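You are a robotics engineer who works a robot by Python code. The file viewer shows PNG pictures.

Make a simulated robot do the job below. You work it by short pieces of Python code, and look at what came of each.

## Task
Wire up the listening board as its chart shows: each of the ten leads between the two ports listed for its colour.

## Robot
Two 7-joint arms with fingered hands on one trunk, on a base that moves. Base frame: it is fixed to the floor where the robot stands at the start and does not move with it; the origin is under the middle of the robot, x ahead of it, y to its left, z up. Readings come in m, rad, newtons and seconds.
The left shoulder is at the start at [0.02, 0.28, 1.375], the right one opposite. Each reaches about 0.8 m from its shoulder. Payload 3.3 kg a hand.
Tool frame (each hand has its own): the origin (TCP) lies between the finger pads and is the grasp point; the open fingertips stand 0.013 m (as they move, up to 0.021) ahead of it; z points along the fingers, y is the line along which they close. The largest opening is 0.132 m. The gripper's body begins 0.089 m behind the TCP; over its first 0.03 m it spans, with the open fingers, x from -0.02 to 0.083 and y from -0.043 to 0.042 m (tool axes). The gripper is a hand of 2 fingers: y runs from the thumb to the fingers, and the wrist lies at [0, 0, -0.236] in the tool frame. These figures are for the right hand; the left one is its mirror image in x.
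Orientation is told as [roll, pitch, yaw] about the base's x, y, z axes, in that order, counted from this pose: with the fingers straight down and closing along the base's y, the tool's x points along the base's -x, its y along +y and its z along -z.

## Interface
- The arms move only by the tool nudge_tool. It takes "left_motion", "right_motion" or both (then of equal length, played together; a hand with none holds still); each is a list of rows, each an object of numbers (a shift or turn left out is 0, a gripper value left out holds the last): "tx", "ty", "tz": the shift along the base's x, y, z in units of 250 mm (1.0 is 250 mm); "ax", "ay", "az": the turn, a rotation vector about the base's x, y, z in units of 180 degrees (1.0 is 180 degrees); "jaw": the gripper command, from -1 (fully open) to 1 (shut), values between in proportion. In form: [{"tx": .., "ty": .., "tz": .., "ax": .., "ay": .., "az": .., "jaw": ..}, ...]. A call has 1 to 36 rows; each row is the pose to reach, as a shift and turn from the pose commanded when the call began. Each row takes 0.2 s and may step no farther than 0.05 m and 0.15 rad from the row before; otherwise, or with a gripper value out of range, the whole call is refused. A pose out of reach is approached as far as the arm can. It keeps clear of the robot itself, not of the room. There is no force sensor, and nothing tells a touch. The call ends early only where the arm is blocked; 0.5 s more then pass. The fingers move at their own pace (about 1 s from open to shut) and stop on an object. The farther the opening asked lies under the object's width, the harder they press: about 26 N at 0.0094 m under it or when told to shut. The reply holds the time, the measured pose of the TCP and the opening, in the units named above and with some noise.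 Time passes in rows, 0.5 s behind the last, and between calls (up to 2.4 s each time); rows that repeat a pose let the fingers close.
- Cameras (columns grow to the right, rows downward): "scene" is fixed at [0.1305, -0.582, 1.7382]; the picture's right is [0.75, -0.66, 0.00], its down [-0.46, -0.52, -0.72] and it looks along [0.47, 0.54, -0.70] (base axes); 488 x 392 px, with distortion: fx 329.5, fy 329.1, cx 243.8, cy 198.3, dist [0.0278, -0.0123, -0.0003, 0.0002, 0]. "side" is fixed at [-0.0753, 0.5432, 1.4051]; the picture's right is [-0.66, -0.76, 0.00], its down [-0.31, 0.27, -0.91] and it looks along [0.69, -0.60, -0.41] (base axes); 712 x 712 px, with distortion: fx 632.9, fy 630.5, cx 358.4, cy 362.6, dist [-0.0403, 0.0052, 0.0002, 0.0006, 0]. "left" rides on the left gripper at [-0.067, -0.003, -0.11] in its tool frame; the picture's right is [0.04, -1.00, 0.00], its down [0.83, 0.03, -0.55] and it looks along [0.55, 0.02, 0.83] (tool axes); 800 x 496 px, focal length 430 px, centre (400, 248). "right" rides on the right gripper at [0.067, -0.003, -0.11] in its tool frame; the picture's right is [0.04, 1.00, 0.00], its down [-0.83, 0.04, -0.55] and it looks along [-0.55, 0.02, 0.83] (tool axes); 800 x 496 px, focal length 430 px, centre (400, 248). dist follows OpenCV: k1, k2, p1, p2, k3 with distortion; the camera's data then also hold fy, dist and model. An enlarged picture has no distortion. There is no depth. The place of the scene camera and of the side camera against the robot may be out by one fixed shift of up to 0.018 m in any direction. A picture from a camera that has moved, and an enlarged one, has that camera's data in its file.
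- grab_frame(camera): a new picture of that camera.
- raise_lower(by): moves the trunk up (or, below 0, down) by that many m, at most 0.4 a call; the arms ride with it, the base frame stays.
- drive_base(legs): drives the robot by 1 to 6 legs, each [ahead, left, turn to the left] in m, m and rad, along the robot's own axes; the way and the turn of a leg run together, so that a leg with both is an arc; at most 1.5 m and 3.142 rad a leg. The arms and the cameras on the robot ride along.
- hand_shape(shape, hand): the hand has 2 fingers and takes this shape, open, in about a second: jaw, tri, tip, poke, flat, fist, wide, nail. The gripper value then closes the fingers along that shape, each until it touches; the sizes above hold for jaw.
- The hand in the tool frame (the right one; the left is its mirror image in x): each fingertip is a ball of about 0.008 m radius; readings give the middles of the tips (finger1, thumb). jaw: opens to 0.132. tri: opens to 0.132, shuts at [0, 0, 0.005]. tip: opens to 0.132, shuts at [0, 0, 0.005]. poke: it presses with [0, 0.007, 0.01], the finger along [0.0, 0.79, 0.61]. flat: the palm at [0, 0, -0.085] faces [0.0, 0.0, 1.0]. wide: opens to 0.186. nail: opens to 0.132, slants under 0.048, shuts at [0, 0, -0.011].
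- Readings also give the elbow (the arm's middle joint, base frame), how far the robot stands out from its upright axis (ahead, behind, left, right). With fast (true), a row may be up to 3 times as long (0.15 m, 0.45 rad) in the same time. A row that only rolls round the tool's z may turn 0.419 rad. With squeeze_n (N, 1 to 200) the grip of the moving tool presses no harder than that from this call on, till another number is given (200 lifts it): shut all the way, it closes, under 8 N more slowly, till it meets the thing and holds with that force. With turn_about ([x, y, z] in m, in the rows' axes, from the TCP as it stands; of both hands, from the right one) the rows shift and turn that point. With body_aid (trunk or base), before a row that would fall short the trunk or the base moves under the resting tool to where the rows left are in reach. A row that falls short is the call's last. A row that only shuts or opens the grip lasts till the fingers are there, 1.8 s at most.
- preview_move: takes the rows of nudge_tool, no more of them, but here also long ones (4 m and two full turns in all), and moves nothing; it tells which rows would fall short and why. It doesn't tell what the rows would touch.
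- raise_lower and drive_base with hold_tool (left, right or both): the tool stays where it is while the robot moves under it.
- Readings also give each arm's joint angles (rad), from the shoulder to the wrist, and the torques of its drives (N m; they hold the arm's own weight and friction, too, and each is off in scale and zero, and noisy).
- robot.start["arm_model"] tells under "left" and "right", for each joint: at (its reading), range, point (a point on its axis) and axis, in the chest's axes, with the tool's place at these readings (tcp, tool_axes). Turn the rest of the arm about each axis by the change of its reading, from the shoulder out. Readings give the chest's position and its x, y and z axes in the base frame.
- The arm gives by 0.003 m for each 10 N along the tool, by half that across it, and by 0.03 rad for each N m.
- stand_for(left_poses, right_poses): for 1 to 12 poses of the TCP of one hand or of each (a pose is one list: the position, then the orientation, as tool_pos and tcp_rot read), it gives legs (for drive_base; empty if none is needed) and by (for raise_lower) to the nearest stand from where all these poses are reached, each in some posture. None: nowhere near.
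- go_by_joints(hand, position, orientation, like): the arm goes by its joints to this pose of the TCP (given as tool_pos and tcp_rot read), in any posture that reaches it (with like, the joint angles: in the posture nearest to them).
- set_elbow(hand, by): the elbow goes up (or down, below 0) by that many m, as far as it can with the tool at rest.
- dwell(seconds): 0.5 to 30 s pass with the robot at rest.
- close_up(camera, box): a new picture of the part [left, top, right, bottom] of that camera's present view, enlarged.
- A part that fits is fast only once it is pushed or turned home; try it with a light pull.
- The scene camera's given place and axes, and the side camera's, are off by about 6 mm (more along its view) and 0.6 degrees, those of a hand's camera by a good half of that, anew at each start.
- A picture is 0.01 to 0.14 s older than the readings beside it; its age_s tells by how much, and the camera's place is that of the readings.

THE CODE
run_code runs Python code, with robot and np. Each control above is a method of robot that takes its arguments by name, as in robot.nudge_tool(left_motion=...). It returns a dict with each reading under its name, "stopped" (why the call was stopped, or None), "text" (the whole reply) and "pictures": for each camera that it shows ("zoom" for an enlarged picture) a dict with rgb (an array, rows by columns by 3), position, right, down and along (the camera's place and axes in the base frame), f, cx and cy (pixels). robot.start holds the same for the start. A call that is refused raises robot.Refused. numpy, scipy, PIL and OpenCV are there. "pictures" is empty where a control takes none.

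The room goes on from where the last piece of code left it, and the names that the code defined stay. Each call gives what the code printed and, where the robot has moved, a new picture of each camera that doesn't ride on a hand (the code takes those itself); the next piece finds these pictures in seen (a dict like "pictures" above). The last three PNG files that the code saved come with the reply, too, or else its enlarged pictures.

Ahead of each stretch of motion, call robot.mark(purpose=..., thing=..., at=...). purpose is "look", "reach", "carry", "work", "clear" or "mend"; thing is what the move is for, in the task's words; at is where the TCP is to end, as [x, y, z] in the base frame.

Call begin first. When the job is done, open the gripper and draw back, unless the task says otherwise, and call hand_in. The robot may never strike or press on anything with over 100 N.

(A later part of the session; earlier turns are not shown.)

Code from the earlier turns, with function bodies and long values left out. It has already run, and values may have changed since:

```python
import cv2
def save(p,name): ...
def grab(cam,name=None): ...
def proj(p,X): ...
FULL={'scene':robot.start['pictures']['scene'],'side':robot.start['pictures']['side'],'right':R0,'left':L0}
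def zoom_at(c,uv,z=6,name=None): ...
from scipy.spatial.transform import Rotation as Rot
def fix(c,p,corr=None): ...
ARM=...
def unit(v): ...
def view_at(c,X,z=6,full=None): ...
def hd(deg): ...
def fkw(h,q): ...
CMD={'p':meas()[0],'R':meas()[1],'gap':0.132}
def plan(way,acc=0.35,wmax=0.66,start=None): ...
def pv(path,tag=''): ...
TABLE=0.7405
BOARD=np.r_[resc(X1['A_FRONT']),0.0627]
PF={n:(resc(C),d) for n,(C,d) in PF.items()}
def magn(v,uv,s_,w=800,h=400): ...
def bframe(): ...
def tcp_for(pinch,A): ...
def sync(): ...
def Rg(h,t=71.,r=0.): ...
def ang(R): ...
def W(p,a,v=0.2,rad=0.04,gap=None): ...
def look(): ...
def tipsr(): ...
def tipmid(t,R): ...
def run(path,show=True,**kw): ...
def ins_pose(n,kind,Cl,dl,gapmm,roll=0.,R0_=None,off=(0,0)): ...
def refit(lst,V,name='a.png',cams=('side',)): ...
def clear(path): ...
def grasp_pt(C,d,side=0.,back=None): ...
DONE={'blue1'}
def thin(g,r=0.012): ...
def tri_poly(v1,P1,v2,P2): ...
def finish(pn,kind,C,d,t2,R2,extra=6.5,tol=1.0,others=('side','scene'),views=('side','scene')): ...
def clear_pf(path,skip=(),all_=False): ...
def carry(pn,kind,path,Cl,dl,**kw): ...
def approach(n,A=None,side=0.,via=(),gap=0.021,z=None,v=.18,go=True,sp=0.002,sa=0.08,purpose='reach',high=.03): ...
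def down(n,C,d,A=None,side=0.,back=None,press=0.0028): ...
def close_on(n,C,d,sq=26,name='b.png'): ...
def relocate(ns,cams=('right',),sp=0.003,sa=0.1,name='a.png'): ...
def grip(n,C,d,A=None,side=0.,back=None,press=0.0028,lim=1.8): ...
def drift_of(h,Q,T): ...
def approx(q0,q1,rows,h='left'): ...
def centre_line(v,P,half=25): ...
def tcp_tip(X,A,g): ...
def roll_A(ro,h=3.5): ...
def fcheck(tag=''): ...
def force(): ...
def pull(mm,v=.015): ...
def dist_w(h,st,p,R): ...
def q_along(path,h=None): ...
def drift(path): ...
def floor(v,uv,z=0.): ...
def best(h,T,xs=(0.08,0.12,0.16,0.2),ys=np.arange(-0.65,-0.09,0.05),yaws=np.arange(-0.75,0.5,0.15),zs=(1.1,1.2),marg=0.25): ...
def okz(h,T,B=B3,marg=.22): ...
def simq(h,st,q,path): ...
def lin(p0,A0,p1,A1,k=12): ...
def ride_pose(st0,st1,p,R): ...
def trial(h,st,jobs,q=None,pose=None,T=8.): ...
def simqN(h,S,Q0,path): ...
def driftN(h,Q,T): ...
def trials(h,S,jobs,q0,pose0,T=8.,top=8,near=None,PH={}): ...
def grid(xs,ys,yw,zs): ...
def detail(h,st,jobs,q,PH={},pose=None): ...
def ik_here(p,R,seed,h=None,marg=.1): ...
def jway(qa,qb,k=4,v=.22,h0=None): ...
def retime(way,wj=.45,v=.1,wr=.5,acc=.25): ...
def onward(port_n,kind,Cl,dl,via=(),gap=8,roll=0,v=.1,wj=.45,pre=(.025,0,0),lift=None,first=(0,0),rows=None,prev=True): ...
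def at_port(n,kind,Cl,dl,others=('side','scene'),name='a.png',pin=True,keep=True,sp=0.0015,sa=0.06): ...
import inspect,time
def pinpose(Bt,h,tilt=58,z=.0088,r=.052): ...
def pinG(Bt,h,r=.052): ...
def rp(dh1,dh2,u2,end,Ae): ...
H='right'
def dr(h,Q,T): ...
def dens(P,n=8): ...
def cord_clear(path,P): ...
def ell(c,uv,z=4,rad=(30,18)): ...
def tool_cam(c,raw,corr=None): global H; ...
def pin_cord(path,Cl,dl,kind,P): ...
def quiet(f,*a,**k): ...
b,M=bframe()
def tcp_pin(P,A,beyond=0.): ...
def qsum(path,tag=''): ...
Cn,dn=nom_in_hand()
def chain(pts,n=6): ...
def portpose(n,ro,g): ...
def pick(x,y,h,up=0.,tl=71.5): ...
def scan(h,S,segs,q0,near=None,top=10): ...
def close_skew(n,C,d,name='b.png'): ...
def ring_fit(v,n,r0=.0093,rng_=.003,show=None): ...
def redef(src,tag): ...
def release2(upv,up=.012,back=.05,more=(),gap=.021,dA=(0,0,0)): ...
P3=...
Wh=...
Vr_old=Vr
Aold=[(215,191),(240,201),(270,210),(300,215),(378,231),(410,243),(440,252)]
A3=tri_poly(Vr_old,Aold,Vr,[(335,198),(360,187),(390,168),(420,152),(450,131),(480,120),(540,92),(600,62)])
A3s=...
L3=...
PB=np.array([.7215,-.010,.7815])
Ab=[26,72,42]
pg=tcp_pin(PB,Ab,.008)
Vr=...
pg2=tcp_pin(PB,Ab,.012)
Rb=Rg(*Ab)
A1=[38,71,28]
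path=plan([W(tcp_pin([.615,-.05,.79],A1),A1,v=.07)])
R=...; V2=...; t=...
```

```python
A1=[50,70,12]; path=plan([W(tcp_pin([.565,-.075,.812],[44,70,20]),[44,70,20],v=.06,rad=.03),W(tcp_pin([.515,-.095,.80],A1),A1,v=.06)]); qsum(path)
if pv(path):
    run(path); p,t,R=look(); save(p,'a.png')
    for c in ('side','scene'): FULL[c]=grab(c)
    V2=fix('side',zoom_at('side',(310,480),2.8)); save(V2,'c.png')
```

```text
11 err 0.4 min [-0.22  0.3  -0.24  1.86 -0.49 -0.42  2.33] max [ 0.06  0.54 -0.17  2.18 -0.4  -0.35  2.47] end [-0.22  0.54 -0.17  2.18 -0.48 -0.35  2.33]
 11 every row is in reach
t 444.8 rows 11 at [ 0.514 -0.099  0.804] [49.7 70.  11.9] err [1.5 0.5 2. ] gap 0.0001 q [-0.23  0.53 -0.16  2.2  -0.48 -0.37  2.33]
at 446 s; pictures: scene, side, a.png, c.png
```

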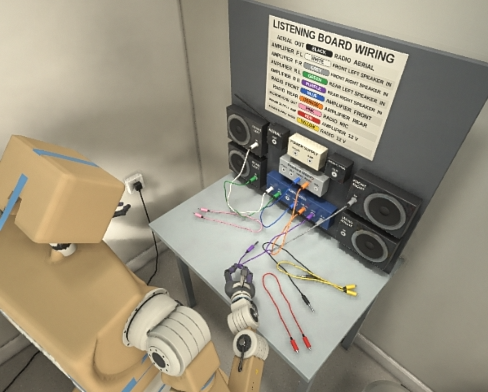

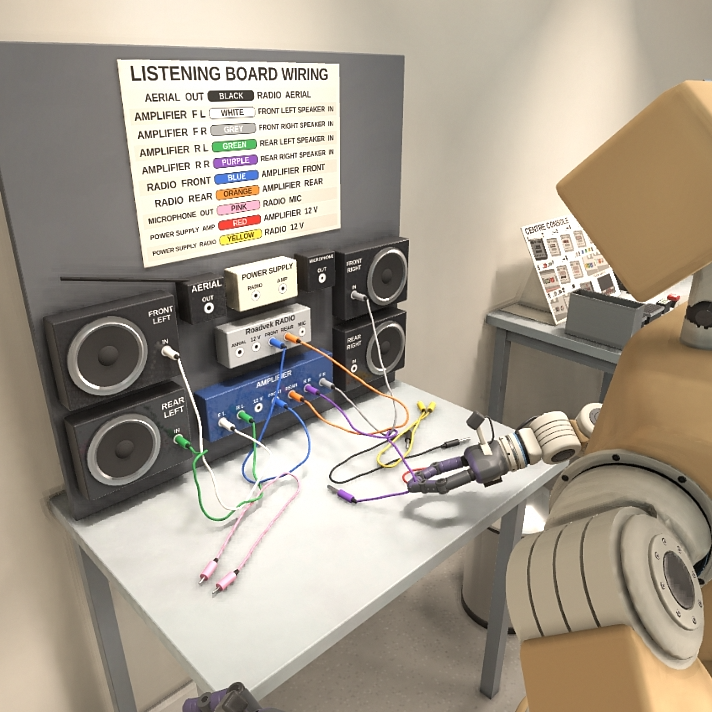

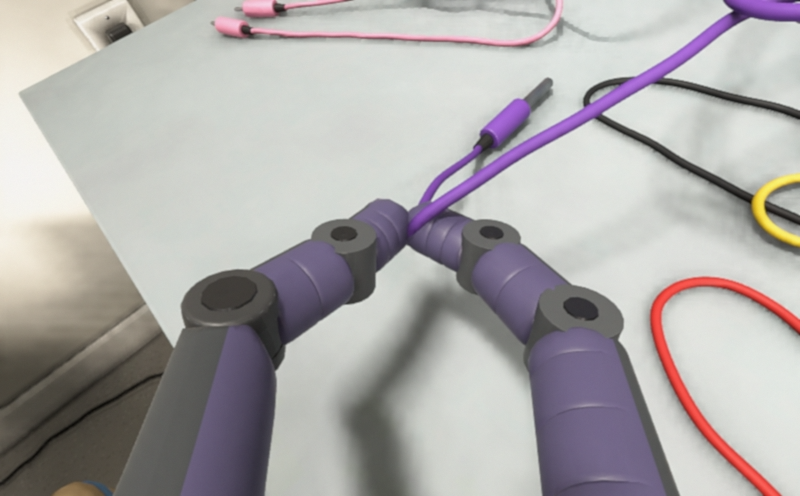

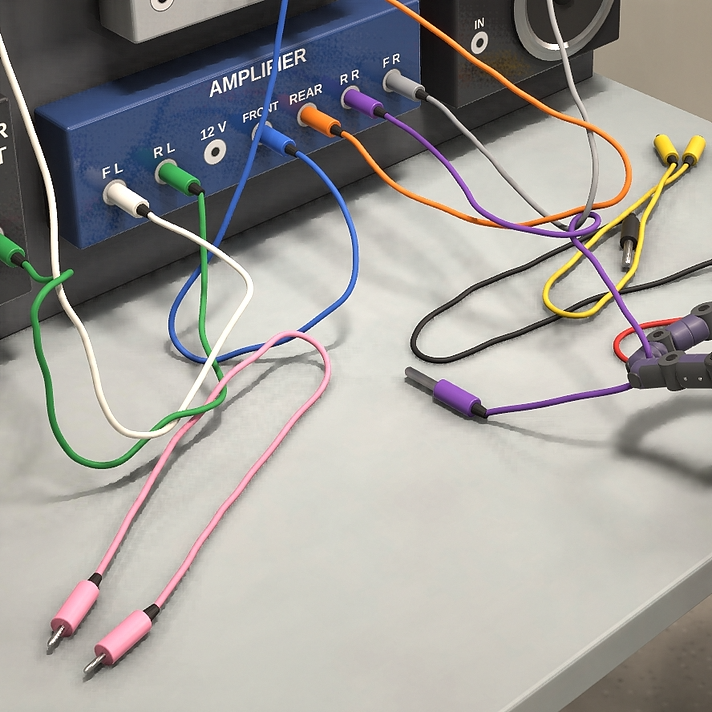

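```python
A2=[45,69,4]; E_=tcp_pin([.556,-.132,.768],A2); R_=Rg(*A2); path=plan([W(tcp_pin([.53,-.112,.782],[48,70,8]),[48,70,8],v=.06,rad=.02),W(E_,A2,v=.06)])
tail=[(E_,R_,.015),(E_,R_,.028)]+plan([W(E_-.022*hd(45)+[0,0,.003],A2,v=.06,rad=.01),W(E_-.03*hd(45)+[0,.012,.035],[42,70,2],v=.1)],start=dict(p=E_,R=R_,gap=.028))
qsum(path+tail); print(clear(path+tail),clear_pf(path+tail,['purple1']))
if pv(path+tail):
    run(path); save(grab(H),'b.png'); robot.mark(purpose='clear',thing='purple cord',at=[float(x) for x in tail[-1][0]]); run(tail,squeeze_n=26); p,t,R=look(); save(p,'a.png')
    for c in ('side','scene'): FULL[c]=grab(c)
    V2=fix('side',zoom_at('side',(335,460),2.8)); save(V2,'c.png')
```

```text
13 err 0.3 min [-0.34  0.51 -0.16  2.05 -0.48 -0.43  2.11] max [-0.22  0.54 -0.09  2.24 -0.33 -0.3   2.33] end [-0.34  0.51 -0.09  2.24 -0.33 -0.43  2.11]
{'board': (274.6, 'F0', 7), 'table': (18.8, 'F0', 7), 'plugs': (239.8, 'F0', 'A_FR', 7)} [(100.1, 'wrist', 'red1', 5), (106.5, 'F1', 'black1', 8)]
 13 every row is in reach
t 450.2 rows 6 at [ 0.553 -0.137  0.771] [44.8 68.9  3.7] err [ 0.2 -1.3  1.4] gap 0.0001 q [-0.24  0.51 -0.13  2.07 -0.39 -0.33  2.12]
t 452.9 rows 7 at [ 0.531 -0.147  0.805] [42.3 70.2  2. ] err [-0.4 -2.1  0.7] gap 0.0273 q [-0.35  0.51 -0.09  2.26 -0.33 -0.43  2.1 ]
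at 453 s; pictures: scene, side, b.png, a.png, c.png
```

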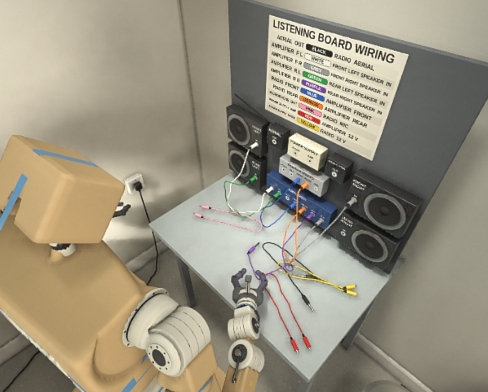

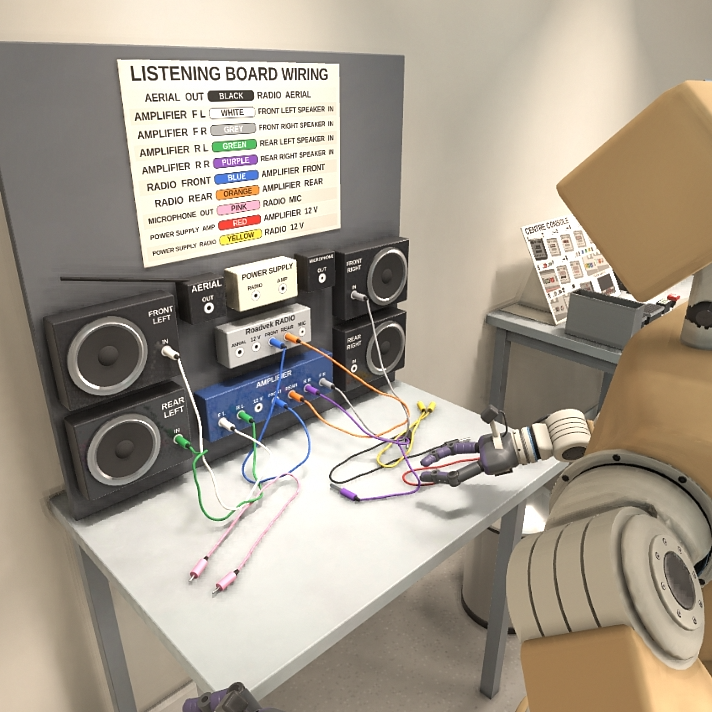

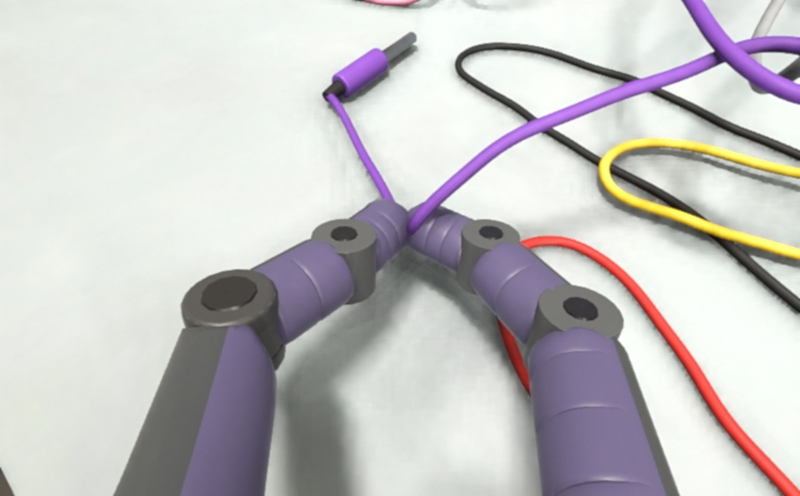

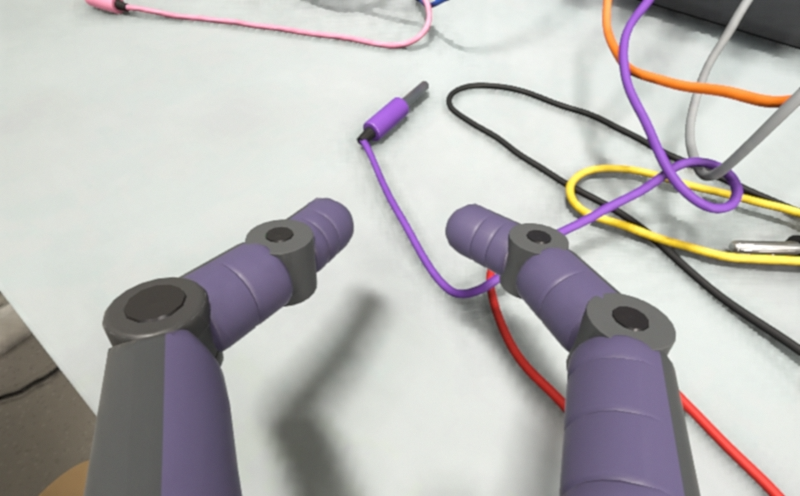

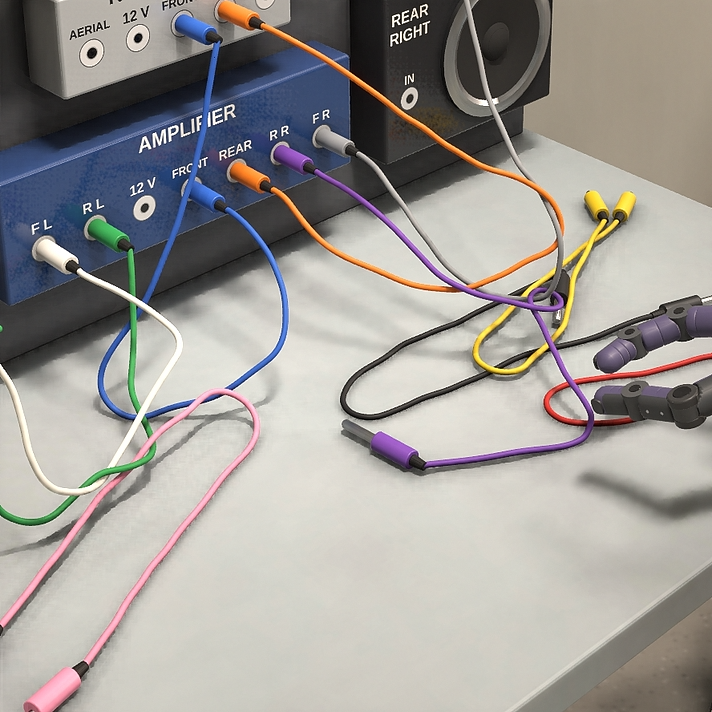

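```python
refit([('purple1',(394,449),(342,423))],V2,cams=('side','right'),name='c.png')
Va=fix('side',zoom_at('side',(355,385),3.6)); save(Va,'a.png'); Vb=fix('scene',zoom_at('scene',(312,232),4)); save(Vb,'b.png')
```

```text
purple1 C [ 0.625 -0.048  0.747] head 8.0 pitch 0.2 inl [64, 68]/[89, 75] med [0.033, 0.026] off face 0.22
at 453 s; pictures: c.png, a.png, b.png
```

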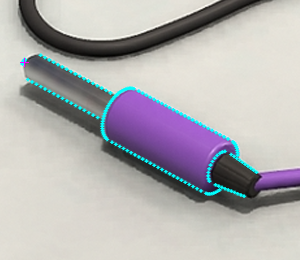

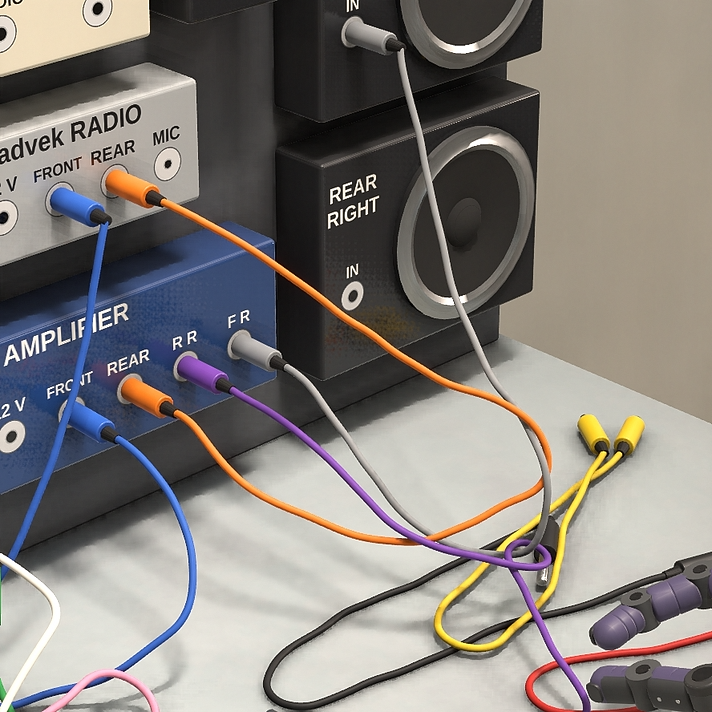

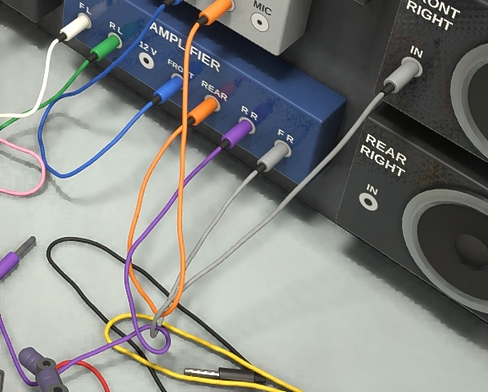

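```python
gU=tri_poly(Va,[(402,50),(420,150),(443,250),(468,330),(505,400),(535,445),(547,490),(540,535),(525,555)],Vb,[(382,95),(345,135),(310,173),(270,213),(230,248),(190,282),(165,310),(153,333)])
oU=tri_poly(Va,[(165,204),(250,255),(330,305),(400,355),(455,388),(510,410),(540,440),(548,475)],Vb,[(197,28),(187,70),(186,130),(183,190),(183,240),(184,275),(178,303),(168,314)])
oL=tri_poly(Va,[(175,413),(215,450),(245,485),(310,518),(380,539),(440,533),(500,505),(540,485)],Vb,[(187,125),(160,155),(140,195),(132,235),(132,270),(145,295),(160,310)])
pU=tri_poly(Va,[(232,390),(290,425),(345,475),(400,528),(460,553),(520,566),(545,560)],Vb,[(220,148),(190,180),(160,215),(133,250),(128,290),(137,335),(155,352)])
for n_,X_ in (('gU',gU),('oU',oU),('oL',oL),('pU',pU)): print(n_,X_.round(3).tolist())
LOOPS=[gU[:,:3],oU[:,:3],oL[:,:3],pU[:,:3]]
C,d=PF['purple1']; t,R=sync(); hp=16; A=[hp,71.5,0]; p1=tcp_for(grasp_pt(C,d),A); ph=p1+[0,0,.018]-.005*hd(hp)
path=plan([W(ph+[0,0,.02]-.015*hd(hp),A,v=.15,rad=.03,gap=.022),W(ph,A,v=.08)]); qsum(path,'pick'); st0=dict(p=p1,R=Rg(*A),gap=0.); pi,Ai=portpose('S_RR',20,8); pe,_=portpose('S_RR',20,-37)
p2=plan([W(p1+[-.005,0,.03],A,rad=.02,v=.1),W([.595,-.11,.875],[22,71,5],v=.1,rad=.05),W([.61,-.23,.915],[20,71,12],v=.1,rad=.05),W([.69,-.29,.875],[10,71,18],v=.1,rad=.04),W(pi-.02*M[0]+[0,-.003,.003],Ai,v=.08,rad=.02),W(pi,Ai,v=.05),W(pe,Ai,v=.05)],start=st0)
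qsum(path+[(p1,Rg(*A),0.)]+p2); print([cord_clear(p2,X_)[:3] for X_ in LOOPS],[pin_cord(p2,Cn,dn,'big',X_) for X_ in LOOPS],[cord_clear(path,X_)[:3] for X_ in LOOPS]); ok=pv((path+[(p1,Rg(*A),0.)]+p2))
```

```text
gU [[0.819, -0.261, 1.007, 0.0], [0.797, -0.252, 0.971, 0.0], [0.773, -0.244, 0.936, 0.0], [0.745, -0.234, 0.9, 0.0], [0.712, -0.225, 0.872, 0.0], [0.676, -0.217, 0.851, 0.0], [0.652, -0.214, 0.83, 0.0], [0.647, -0.209, 0.797, 0.0]]
oU [[0.807, -0.09, 0.965, 0.0], [0.777, -0.108, 0.948, 0.0], [0.746, -0.139, 0.92, 0.0], [0.716, -0.167, 0.891, 0.0], [0.692, -0.192, 0.869, 0.0], [0.674, -0.212, 0.857, 0.0], [0.66, -0.22, 0.84, 0.0], [0.652, -0.218, 0.829, 0.0]]
oL [[0.811, -0.093, 0.842, 0.0], [0.774, -0.095, 0.83, 0.0], [0.737, -0.107, 0.813, 0.0], [0.705, -0.128, 0.802, 0.0], [0.678, -0.155, 0.802, 0.0], [0.661, -0.185, 0.814, 0.0], [0.657, -0.206, 0.818, 0.0]]
pU [[0.812, -0.132, 0.843, 0.0], [0.767, -0.137, 0.837, 0.0], [0.727, -0.14, 0.824, 0.0], [0.69, -0.144, 0.809, 0.0], [0.664, -0.164, 0.795, 0.0], [0.643, -0.197, 0.784, 0.0], [0.646, -0.215, 0.776, 0.002]]
pick 8 err 0.2 min [-0.35 -0.28 -0.36  1.76 -0.33 -0.58  1.18] max [-0.09  0.51 -0.09  2.26  0.4  -0.36  2.1 ] end [-0.09 -0.27 -0.33  1.76  0.39 -0.36  1.22]
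 41 err 0.5 min [-0.35 -0.28 -0.36  1.36 -0.39 -0.96  1.18] max [ 0.51  0.66  0.1   2.41  0.4  -0.3   2.73] end [ 0.51  0.39 -0.13  1.36 -0.11 -0.53  2.4 ]
[(-2.9, 'T1', 24), (38.2, 'T1', 21), (73.0, 'palm', 25), (73.6, 'F0', 4)] [(18.3, 16), (33.8, 13), (77.5, 13), (76.7, 7)] [(89.3, 'F0', 1), (99.4, 'F1', 1), (88.9, 'F1', 7), (80.8, 'F0', 2)]
 41 every row is in reach
at 453 s; pictures: scene, side
```

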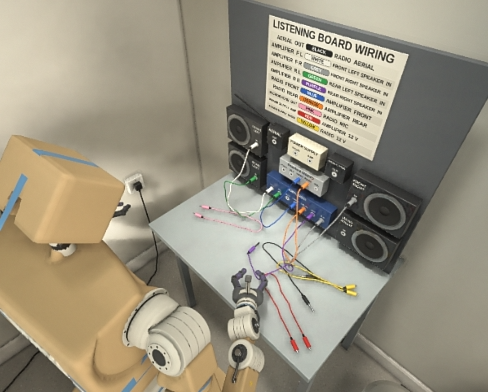

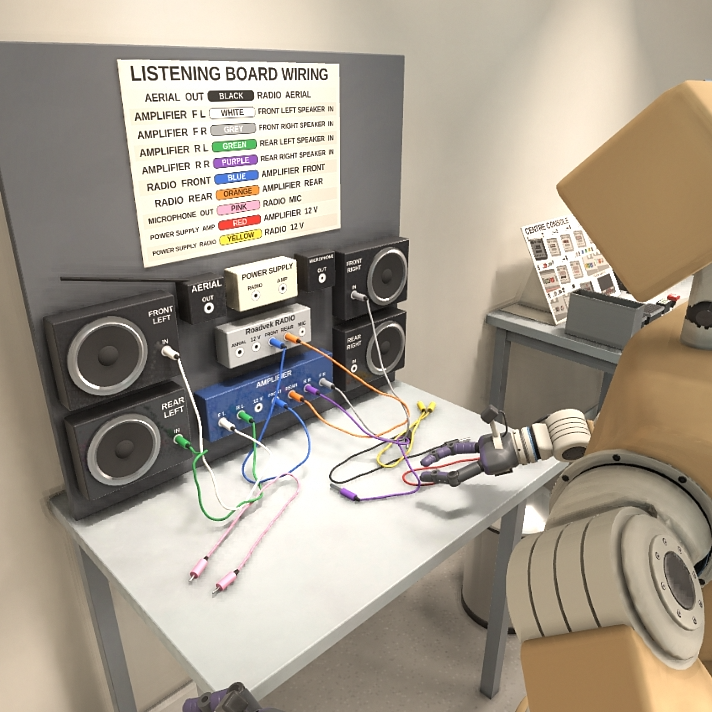

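```python
A=[21,71.5,0]; C,d=approach('purple1',A=A,gap=.022,high=.02,sp=.0015,sa=.05)
print(cord_clear([(tcp_for(grasp_pt(C,d),A),Rg(*A),.022)],[[.69,-.071,TABLE+.002],[.669,-.11,TABLE+.002],[.656,-.161,TABLE+.002]]))
save(view_at(H,C,1.2),'c.png')
```

```text
{'board': (222.2, 'F0', 5), 'table': (18.3, 'T0', 6), 'plugs': (188.5, 'F0', 'A_FRONT', 5)} [(130.4, 'F1', 'black1', 0), (141.8, 'wrist', 'red1', 0)]
 8 every row is in reach
t 455.7 rows 7 at [ 0.612 -0.05   0.767] [20.8 71.2 -0.2] err [ 1.9  2.2 -0.5] gap 0.0216 q [-0.08 -0.12 -0.39  1.81  0.36 -0.44  1.35]
purple1 C [ 0.625 -0.048  0.746] head 7.9 pitch 0.6 inl [104]/[106] med [0.031]
 pic [ 0.612 -0.051  0.766] [20.8 71.5 -0.2] err [ 1.5  1.3 -1.4] tips [[19.0, 5.1], [-19.9, 4.7]]
(45.1, 'F0', 0, [0.669, -0.11, 0.742])
at 457 s; pictures: scene, side, a.png, c.png
```

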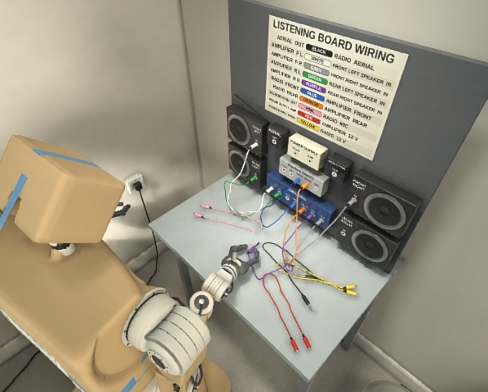

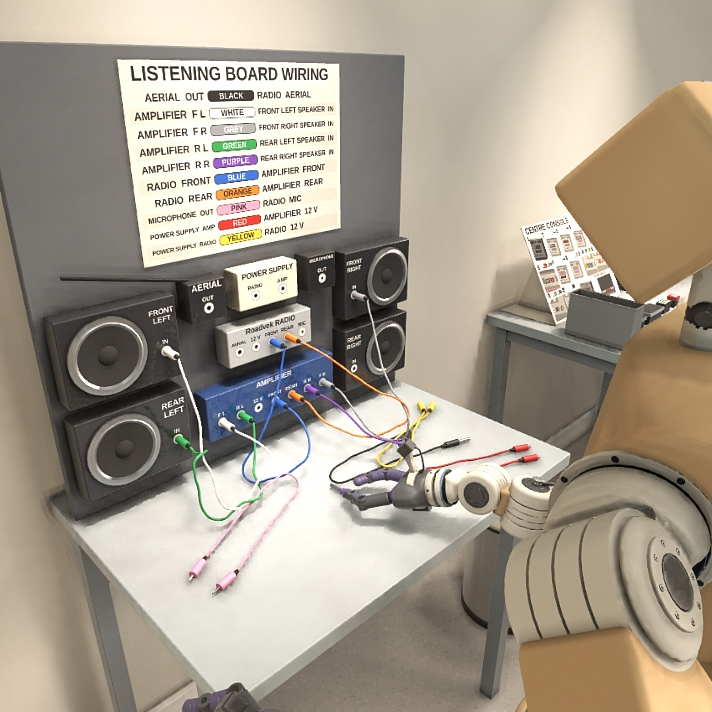

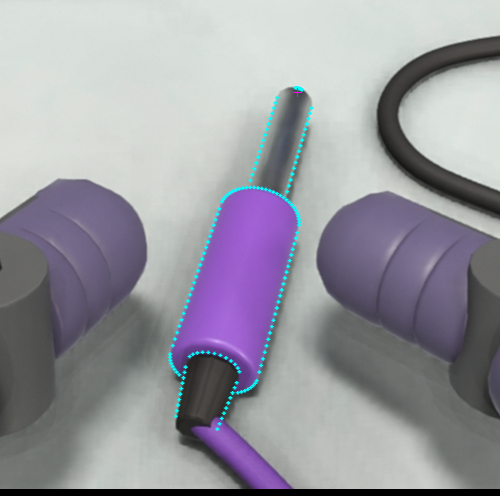

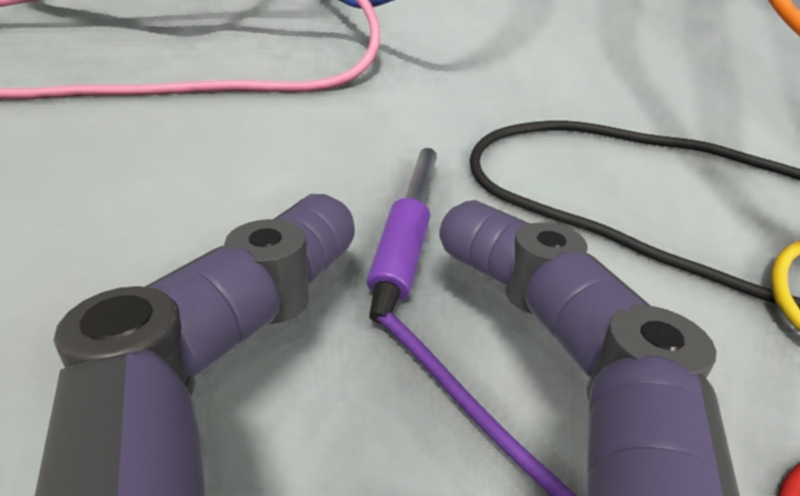

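```python
C1,d1,up=down('purple1',C,d,[19,71.5,0],0.,.006)
if up<2.0:
    Cl,dl=close_skew('purple1',C1,d1,'a.png'); print(Cl,dl)
    pn='S_RR'; kind='big'; dl=unit(np.array([.345,.03,.94])); Cl=np.array([Cl[0],0.,Cl[2]])
    for via in ([([.598,-.11,.865],[-.2,.3,.25]),([.612,-.225,.908],[.0,.6,.6]),([.69,-.288,.875],[.6,.9,.9])],
                [([.598,-.11,.865],[.1,.3,.15]),([.612,-.225,.908],[.4,.6,.4]),([.69,-.288,.875],[.8,.9,.8])]):
        path,ok=onward(pn,kind,Cl,dl,via=via,gap=7,roll=18,lift=.025,first=(-.004,-.003),rows=36,pre=(.02,-.003,.003),wj=.42,prev=False); qsum(path); print([cord_clear(path,X_)[:3] for X_ in LOOPS[:2]],[pin_cord(path,Cl,dl,kind,X_) for X_ in LOOPS[:2]])
```

```text
t 458.1 rows 4 at [ 0.615 -0.052  0.75 ] [19.1 71.3 -0.3] err [-0.1 -1.1  2.8] gap 0.0216 q [-0.07 -0.14 -0.39  1.73  0.37 -0.36  1.35]
down C [ 0.624 -0.048  0.745] head 8.1 pitch -0.0 inl [107]/[107] med [0.02]
tip along -2.4 radial 19.6 up 1.4; tip along -10.2 radial 17.5 up 0.8; 
pad above axis 1.1 pad above table by pose 6.8 8.3
t 459.0 rows 2 at [ 0.614 -0.052  0.75 ] [19.  71.3 -0.2] err [-0.8 -0.4  2.9] gap 0.0072 q [-0.07 -0.14 -0.39  1.73  0.37 -0.36  1.36]
held C [ 0.624 -0.048  0.744] head 12.9 pitch 1.3 inl [80]/[80] med [0.021]
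tip along -4.6 radial 11.5 up 2.0; tip along -8.2 radial 12.4 up 1.9; 
[0.    0.001 0.012] [0.34  0.11  0.934]
34 {'board': (47.1, 'F0', 31), 'table': (31.6, 'F0', 0), 'plugs': (66.3, 'T0', 'A_FR', 31)} pin (3.8, 33) seated (52.9, 'T1', 'A_FR', 1) drift (0.028, 0.065, array([ 0.36,  0.5 , -0.16,  1.61, -0.11, -0.62,  2.49]))
 34 err 0.4 min [-0.11 -0.15 -0.39  1.61 -0.28 -0.94  1.32] max [ 0.36  0.7   0.03  2.4   0.39 -0.36  2.69] end [ 0.36  0.5  -0.16  1.61 -0.11 -0.62  2.49]
[(-3.3, 'T1', 30), (37.1, 'T1', 27)] [(16.0, 22), (26.3, 19)]
34 {'board': (47.1, 'F0', 31), 'table': (31.6, 'F0', 0), 'plugs': (66.3, 'T0', 'A_FR', 31)} pin (3.8, 33) seated (52.9, 'T1', 'A_FR', 1) drift (0.038, 0.064, array([ 0.36,  0.51, -0.18,  1.61, -0.11, -0.62,  2.51]))
 34 err 0.5 min [-0.12 -0.15 -0.4   1.61 -0.14 -1.    1.24] max [ 0.36  0.66 -0.05  2.41  0.44 -0.36  2.58] end [ 0.36  0.51 -0.18  1.61 -0.11 -0.62  2.51]
[(-3.4, 'T1', 30), (35.8, 'T1', 27)] [(18.0, 21), (26.7, 17)]
at 459 s; pictures: scene, side, b.png, a.png
```

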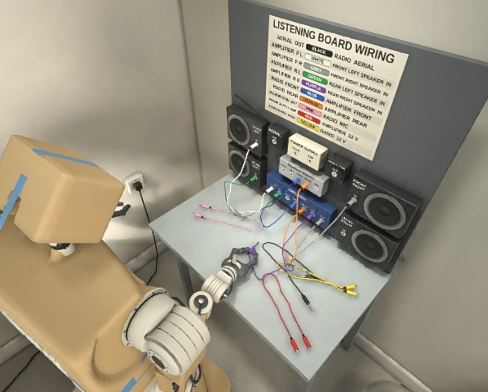

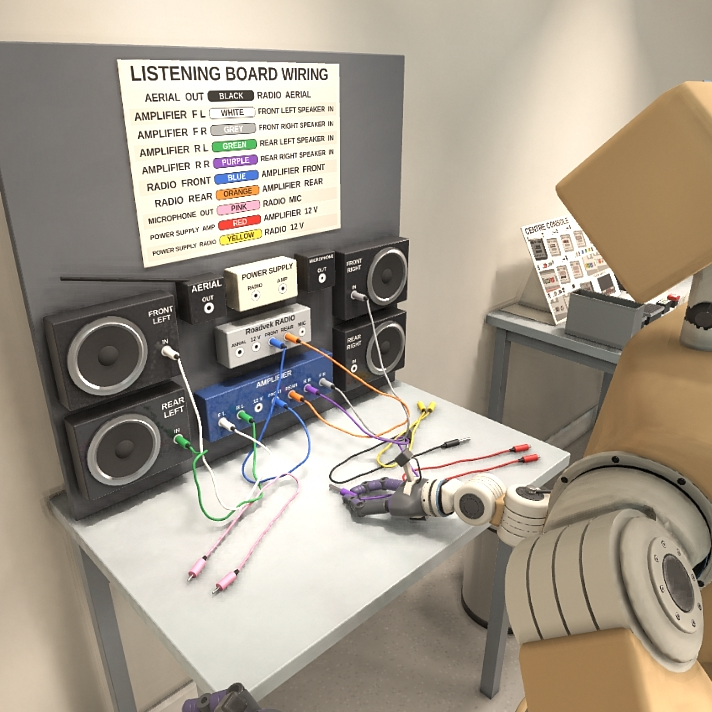

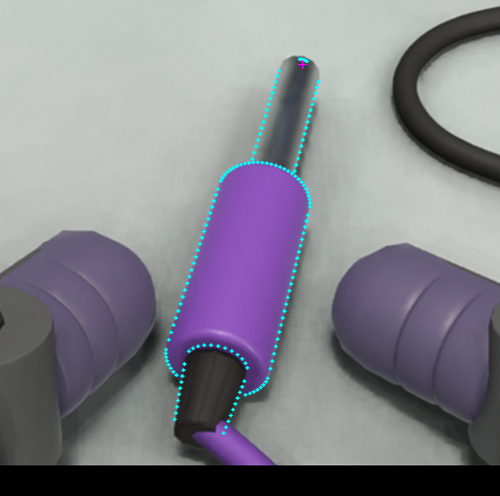

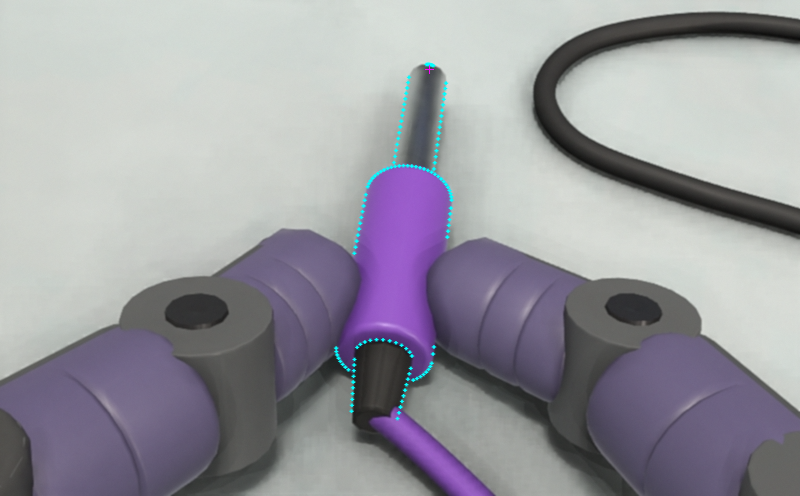

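```python
def carry_way(pn,kind,Cl,dl,vias,roll,gap=7,pre=(.02,0,.003),lift=.025,first=(0,0)):
    b,M=bframe(); t,R=CMD['p'],CMD['R']; R0=Rot.from_rotvec(np.radians(roll)*M[0]).as_matrix()@Rg(np.degrees(BOARD[3]),71,0); pi,Ri=ins_pose(pn,kind,Cl,dl,gap,R0_=R0); Ai=ang(Ri); A0=ang(R)
    way=[] if lift is None else [W(t+[0,0,.007],A0,rad=.003),W(t+[first[0],first[1],lift],A0,rad=.02)]
    return way+[W(p_,a_,rad=.05) for p_,a_ in vias]+[W(pi-pre[0]*M[0]+pre[1]*M[1]+pre[2]*M[2],Ai,rad=.02),W(pi,Ai)]
def quick(way,T=7.):
    path=plan([dict(w,v=.09) for w in way],acc=5); Q=q_along(path); dq=np.linalg.norm(np.diff(Q,axis=0)*[1,1,1,1,.7,.8,.3],axis=1); P=np.array([CMD['p']]+[x[0] for x in path]); dt=np.maximum(dq/.45,np.linalg.norm(np.diff(P,axis=0),axis=1)/.1); tt=np.r_[0,np.cumsum(dt+1e-4)]
    Qi=np.array([np.interp(np.linspace(0,tt[-1],30),tt,Q[:,j]) for j in range(7)]).T; lo_,hi_=ARM[H]['rng'].T; e=max(np.linalg.norm(fkw(H,q)[0]-x[0]) for q,x in zip(Q[1::3],path[::3]))
    return dr(H,Qi,max(min(tt[-1]+.8,T),3.)),np.minimum(Q-lo_,hi_-Q)[3:].min(),e,tt[-1],path
def fit_rows(way,rows=36,wj=.45,v=.1):
    path=retime(way,wj=wj,v=v)
    while len(path)>rows: wj*=1.04; v*=1.015; path=retime(way,wj=wj,v=v)
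    return path
t0=time.time(); res=[]; rg=np.random.default_rng(1)
for i in range(150):
    ro=rg.uniform(0,25); vias=[([.598,-.11,.865],[rg.uniform(15,35),rg.uniform(62,82),rg.uniform(-15,20)]),([.612,-.225,.908],[rg.uniform(8,40),rg.uniform(62,85),rg.uniform(-15,25)]),([.69,-.288,.875],[rg.uniform(0,25),rg.uniform(62,82),rg.uniform(-5,25)])]
    D,mg,e,T_,_=quick(carry_way(pn,kind,Cl,dl,vias,ro,first=(-.004,-.003)))
    if e<.001: res.append((D[0],D[1],mg,T_,ro,vias))
    if time.time()-t0>40: break
res.sort(key=lambda z:z[0]); print(len(res))
for r_ in res[:8]: print(np.round(r_[:5],3),[np.round(a_).tolist() for _,a_ in r_[5]])
```

```text
141
[-0.354  0.303  0.03  10.898 23.901] [[17.0, 68.0, 10.0], [9.0, 63.0, -13.0], [22.0, 69.0, 5.0]]
[-0.232  0.21   0.03   9.182  3.341] [[31.0, 74.0, -7.0], [30.0, 65.0, 12.0], [16.0, 62.0, 10.0]]
[-0.212  0.235  0.03   9.161 15.978] [[32.0, 75.0, 8.0], [35.0, 64.0, 6.0], [1.0, 65.0, -4.0]]
[-0.157  0.188  0.113  8.459 21.4  ] [[24.0, 62.0, -8.0], [32.0, 66.0, -7.0], [7.0, 74.0, 20.0]]
[-0.139  0.162  0.145  7.559  9.903] [[33.0, 62.0, -4.0], [32.0, 66.0, -1.0], [21.0, 69.0, 2.0]]
[-0.104  0.19   0.03   8.34   3.763] [[25.0, 80.0, -0.0], [27.0, 63.0, 12.0], [23.0, 79.0, 22.0]]
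[-0.103  0.152  0.03   7.742  1.861] [[16.0, 64.0, 14.0], [25.0, 65.0, 6.0], [14.0, 72.0, 1.0]]
[-0.099  0.154  0.096  7.301 21.466] [[32.0, 66.0, 19.0], [26.0, 66.0, -11.0], [2.0, 75.0, 14.0]]
at 459 s; pictures: none, as the robot has not moved
```

```python
for a1,a2,a3,ro in (([28,66,0],[28,68,2],[17,70,8],14),([30,65,-2],[30,67,0],[18,70,6],14),([27,67,0],[27,69,3],[16,70,8],14)):
    way=carry_way(pn,kind,Cl,dl,[([.598,-.11,.865],a1),([.612,-.225,.908],a2),([.69,-.288,.875],a3)],ro,first=(-.004,-.003),pre=(.02,-.003,.003)); path=fit_rows(way); qsum(path); print(drift(path)[:2],[cord_clear(path,X_)[:3] for X_ in LOOPS[:2]],[pin_cord(path,Cl,dl,kind,X_) for X_ in LOOPS[:2]])
```

```text
36 err 0.3 min [-0.09 -0.15 -0.39  1.61 -0.62 -1.01  1.32] max [ 0.35  0.74  0.15  2.38  0.39 -0.36  2.74] end [ 0.35  0.41 -0.08  1.61 -0.12 -0.66  2.31]
(-0.055, 0.11) [(-3.8, 'T1', 32), (33.9, 'T1', 29)] [(10.6, 24), (23.8, 22)]
 36 err 0.3 min [-0.08 -0.15 -0.39  1.61 -0.72 -1.03  1.31] max [ 0.35  0.74  0.18  2.38  0.39 -0.36  2.76] end [ 0.35  0.38 -0.04  1.61 -0.13 -0.66  2.27]
(-0.082, 0.125) [(-3.7, 'T1', 32), (33.5, 'T1', 29)] [(9.9, 24), (22.6, 22)]
 36 err 0.4 min [-0.09 -0.15 -0.39  1.61 -0.53 -1.    1.31] max [ 0.35  0.75  0.11  2.38  0.39 -0.36  2.71] end [ 0.35  0.44 -0.11  1.61 -0.11 -0.66  2.34]
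(-0.034, 0.096) [(-3.8, 'T1', 32), (33.6, 'T1', 29)] [(11.4, 24), (25.1, 21)]
at 459 s; pictures: none, as the robot has not moved
```

```python
way=carry_way(pn,kind,Cl,dl,[([.598,-.11,.865],[28,66,0]),([.610,-.228,.908],[28,68,2]),([.688,-.293,.875],[17,70,8])],14,first=(-.004,-.003),pre=(.02,-.004,.003)); path=fit_rows(way); print(drift(path),clear(path[2:]))
pe,Re=ins_pose(pn,kind,Cl,dl,-37,R0_=path[-1][1])
if pv(path[1:]+[(pe,Re,0.)]): C,d,t2,R2,e1=carry(pn,kind,path,Cl,dl,sp=.002); save(FULL['right'],'b.png')
```

```text
(-0.052, 0.109, array([ 0.35,  0.42, -0.09,  1.61, -0.11, -0.66,  2.32])) {'board': (47.1, 'F0', 33), 'table': (30.8, 'T0', 0), 'plugs': (65.3, 'T0', 'A_FR', 33)}
 36 every row is in reach
t 466.9 rows 36 at [ 0.796 -0.267  0.848] [ 5.3 70.1 13.6] err [-0.4 -2.   0. ] gap 0.0083 q [ 0.35  0.46 -0.13  1.64 -0.1  -0.67  2.36]
ports ['S_RR'] cam shift [-0.3  0.2 -0.4  0.   0.1  0. ] rms 0.0
hand only: gap 8.1 left -1.55 up -1.21 yaw 0.3 pitch -1.0 [81] [85]
joint:     gap 9.1 left -1.55 up -1.10 yaw 0.6 pitch -2.3 [65, 38, 16] [68, 51, 30] [0.028, 0.07, 0.114] | others [(118, [9.1, -1.1, -2.3]), (115, [9.1, -1.1, -2.3])]
tip along -4.9 radial 10.7 up -1.0; tip along -7.0 radial 12.9 up 4.9;
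at 467 s; pictures: scene, side, a.png, b.png
```

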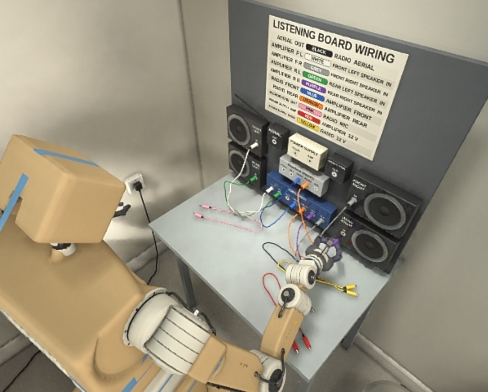

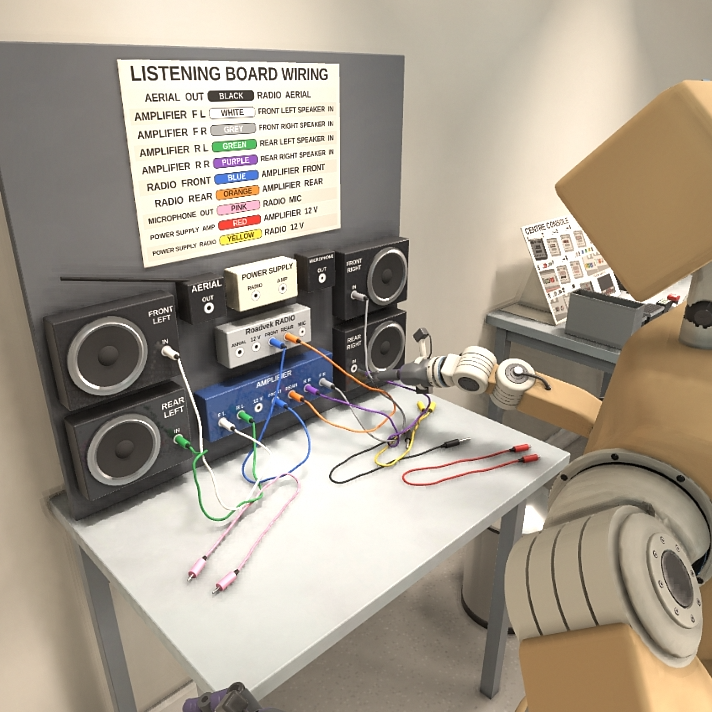

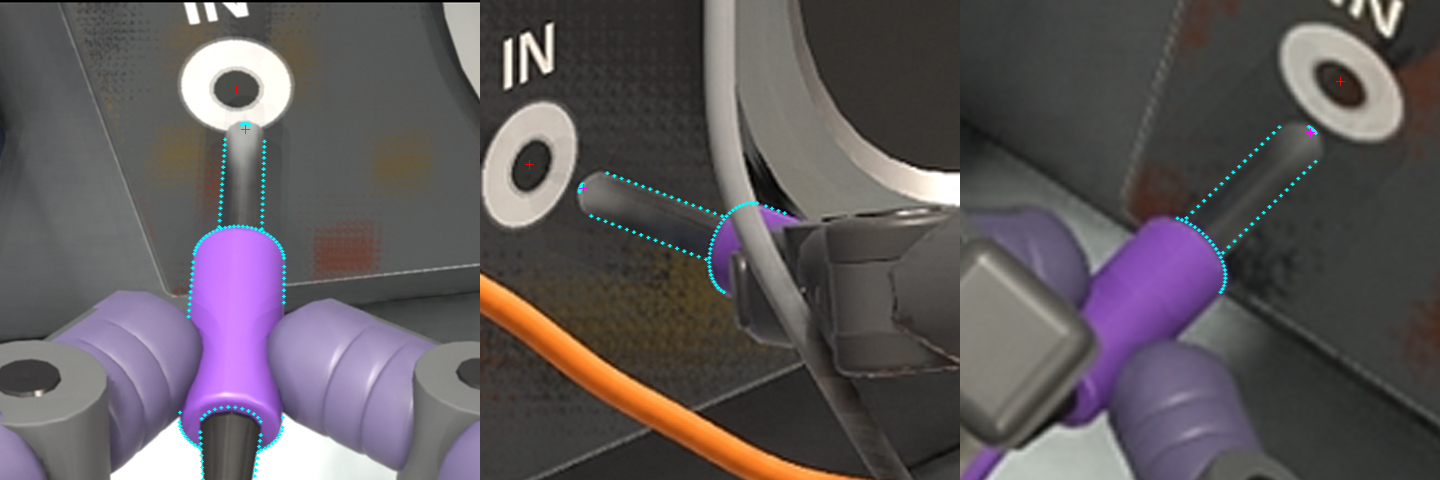

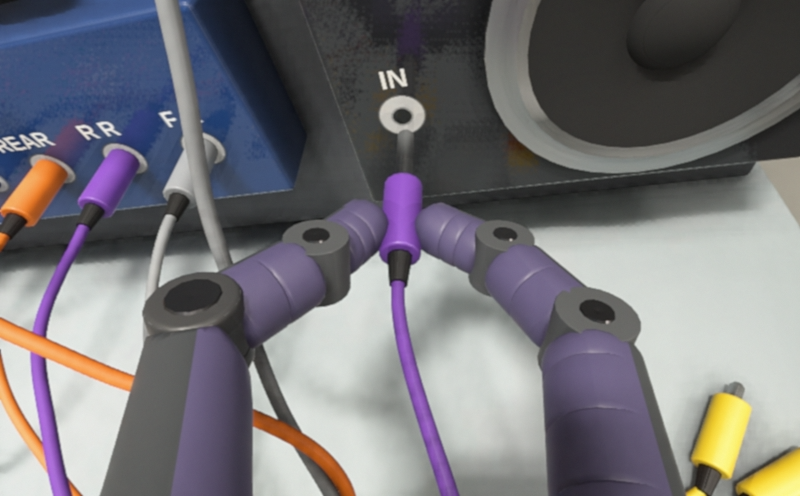

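```python
Cl,dl,ok=finish(pn,kind,C,d,t2,R2,extra=7.0,tol=1.1)
```

```text
{'board': (41.8, 'F0', 2), 'table': (93.6, 'F0', 2), 'plugs': (61.7, 'T0', 'A_FR', 2)}
t 467.9 rows 3 at [ 0.803 -0.264  0.848] [ 5.4 72.5 13.7] err [ 2.2 -1.2  0. ] gap 0.0083 q [ 0.35  0.44 -0.15  1.6  -0.03 -0.6   2.31]
ring [-0.31  1.3   8.99] 9.4
ports ['S_RR'] cam shift [-0.6  0.2 -0.8 -0.   0.2  0. ] rms 0.0
hand only: gap 2.1 left -0.59 up 0.47 yaw -0.1 pitch 1.3 [71] [79]
joint:     gap 1.5 left -0.22 up -0.28 yaw 0.3 pitch 0.9 [65, 40, 37] [79, 56, 61] [0.05, 0.065, 0.091] | others [(139, [1.5, -0.3, 0.8]), (138, [1.5, 0.0, 1.5])]
tip along -6.0 radial 11.0 up 0.1; tip along -8.0 radial 13.1 up 6.1; 
tip changed in hand by 1.18
{'board': (3.4, 'F0', 7), 'table': (94.9, 'F0', 0), 'plugs': (48.1, 'T1', 'A_FR', 7)}
t 469.9 rows 8 at [ 0.836 -0.26   0.849] [ 4.7 71.2 14. ] err [-4.   1.4  0.4] gap 0.0099 q [ 0.49  0.4  -0.15  1.41 -0.08 -0.58  2.3 ]
S_RR stands out by mm [-0.7, None]
 pic [ 0.835 -0.261  0.849] [ 4.6 71.3 13.9] err [-4.3 -0.3  0.2] tips [[11.2, 3.9], [-10.9, 3.3]]
at 470 s; pictures: scene, side, b.png, a.png
```

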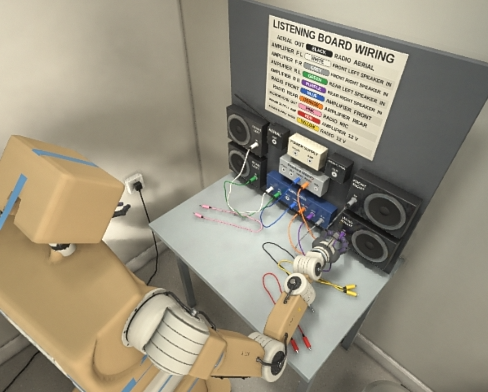

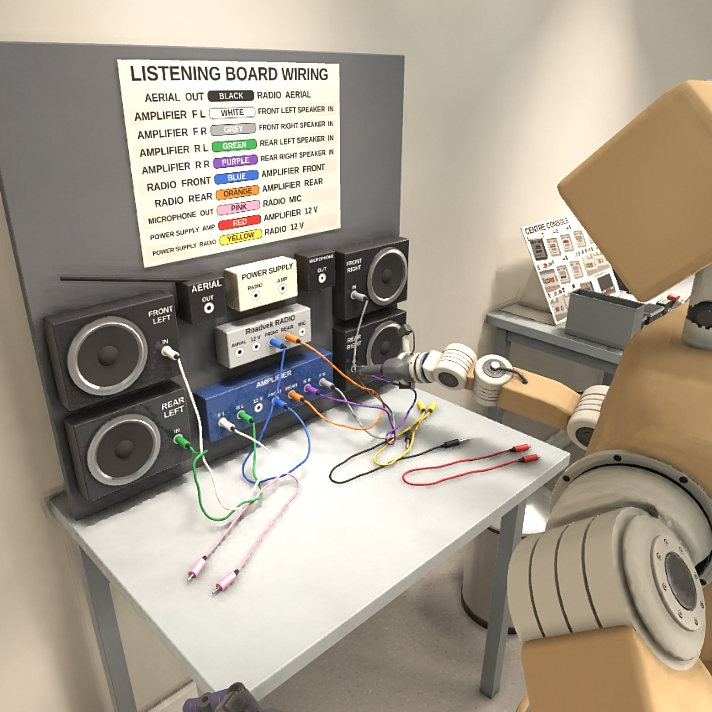

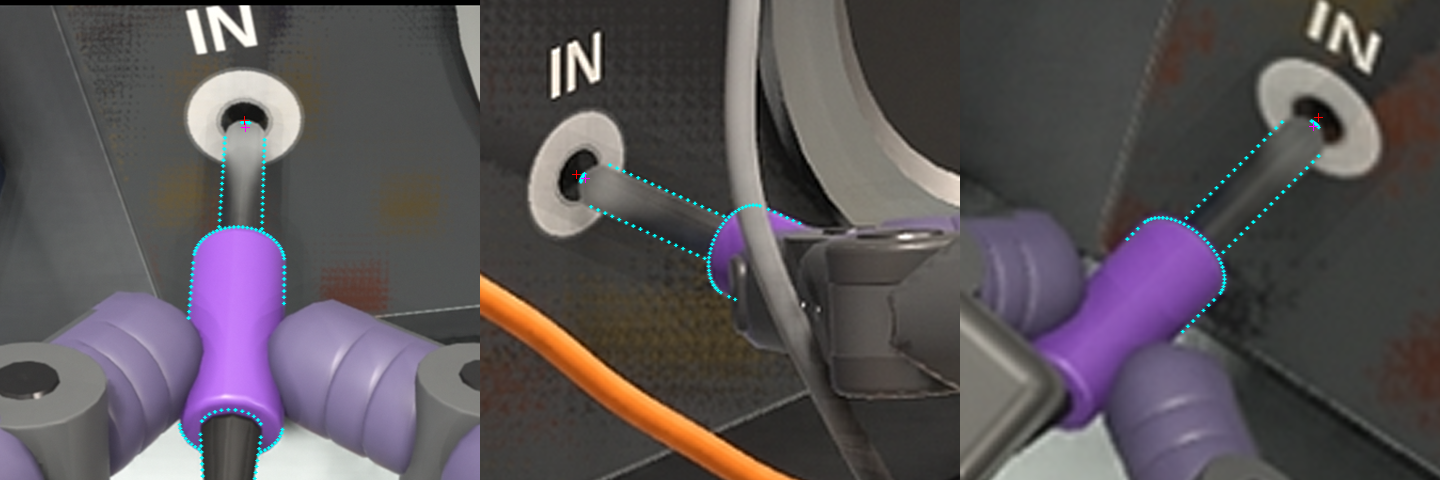

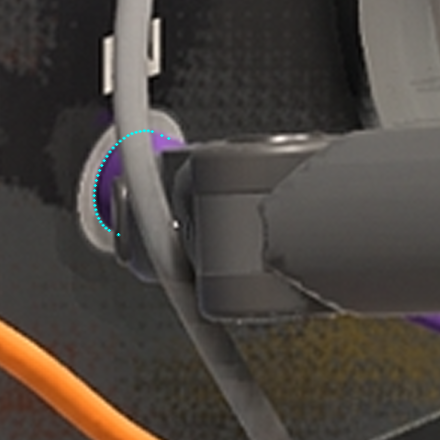

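```python
DONE.add('purple1')
for c in ('side','scene'): FULL[c]=grab(c)
V2=fix('side',zoom_at('side',(245,520),3.6)); save(V2,'a.png'); Vs=fix('scene',zoom_at('scene',(235,212),5)); Vs2=magn(Vs,(244,196),2,976,784); save(Vs2,'b.png'); pl=grab('left'); FULL['left']=pl; save(pl,'c.png')
```

```text
at 470 s; pictures: a.png, b.png, c.png
```

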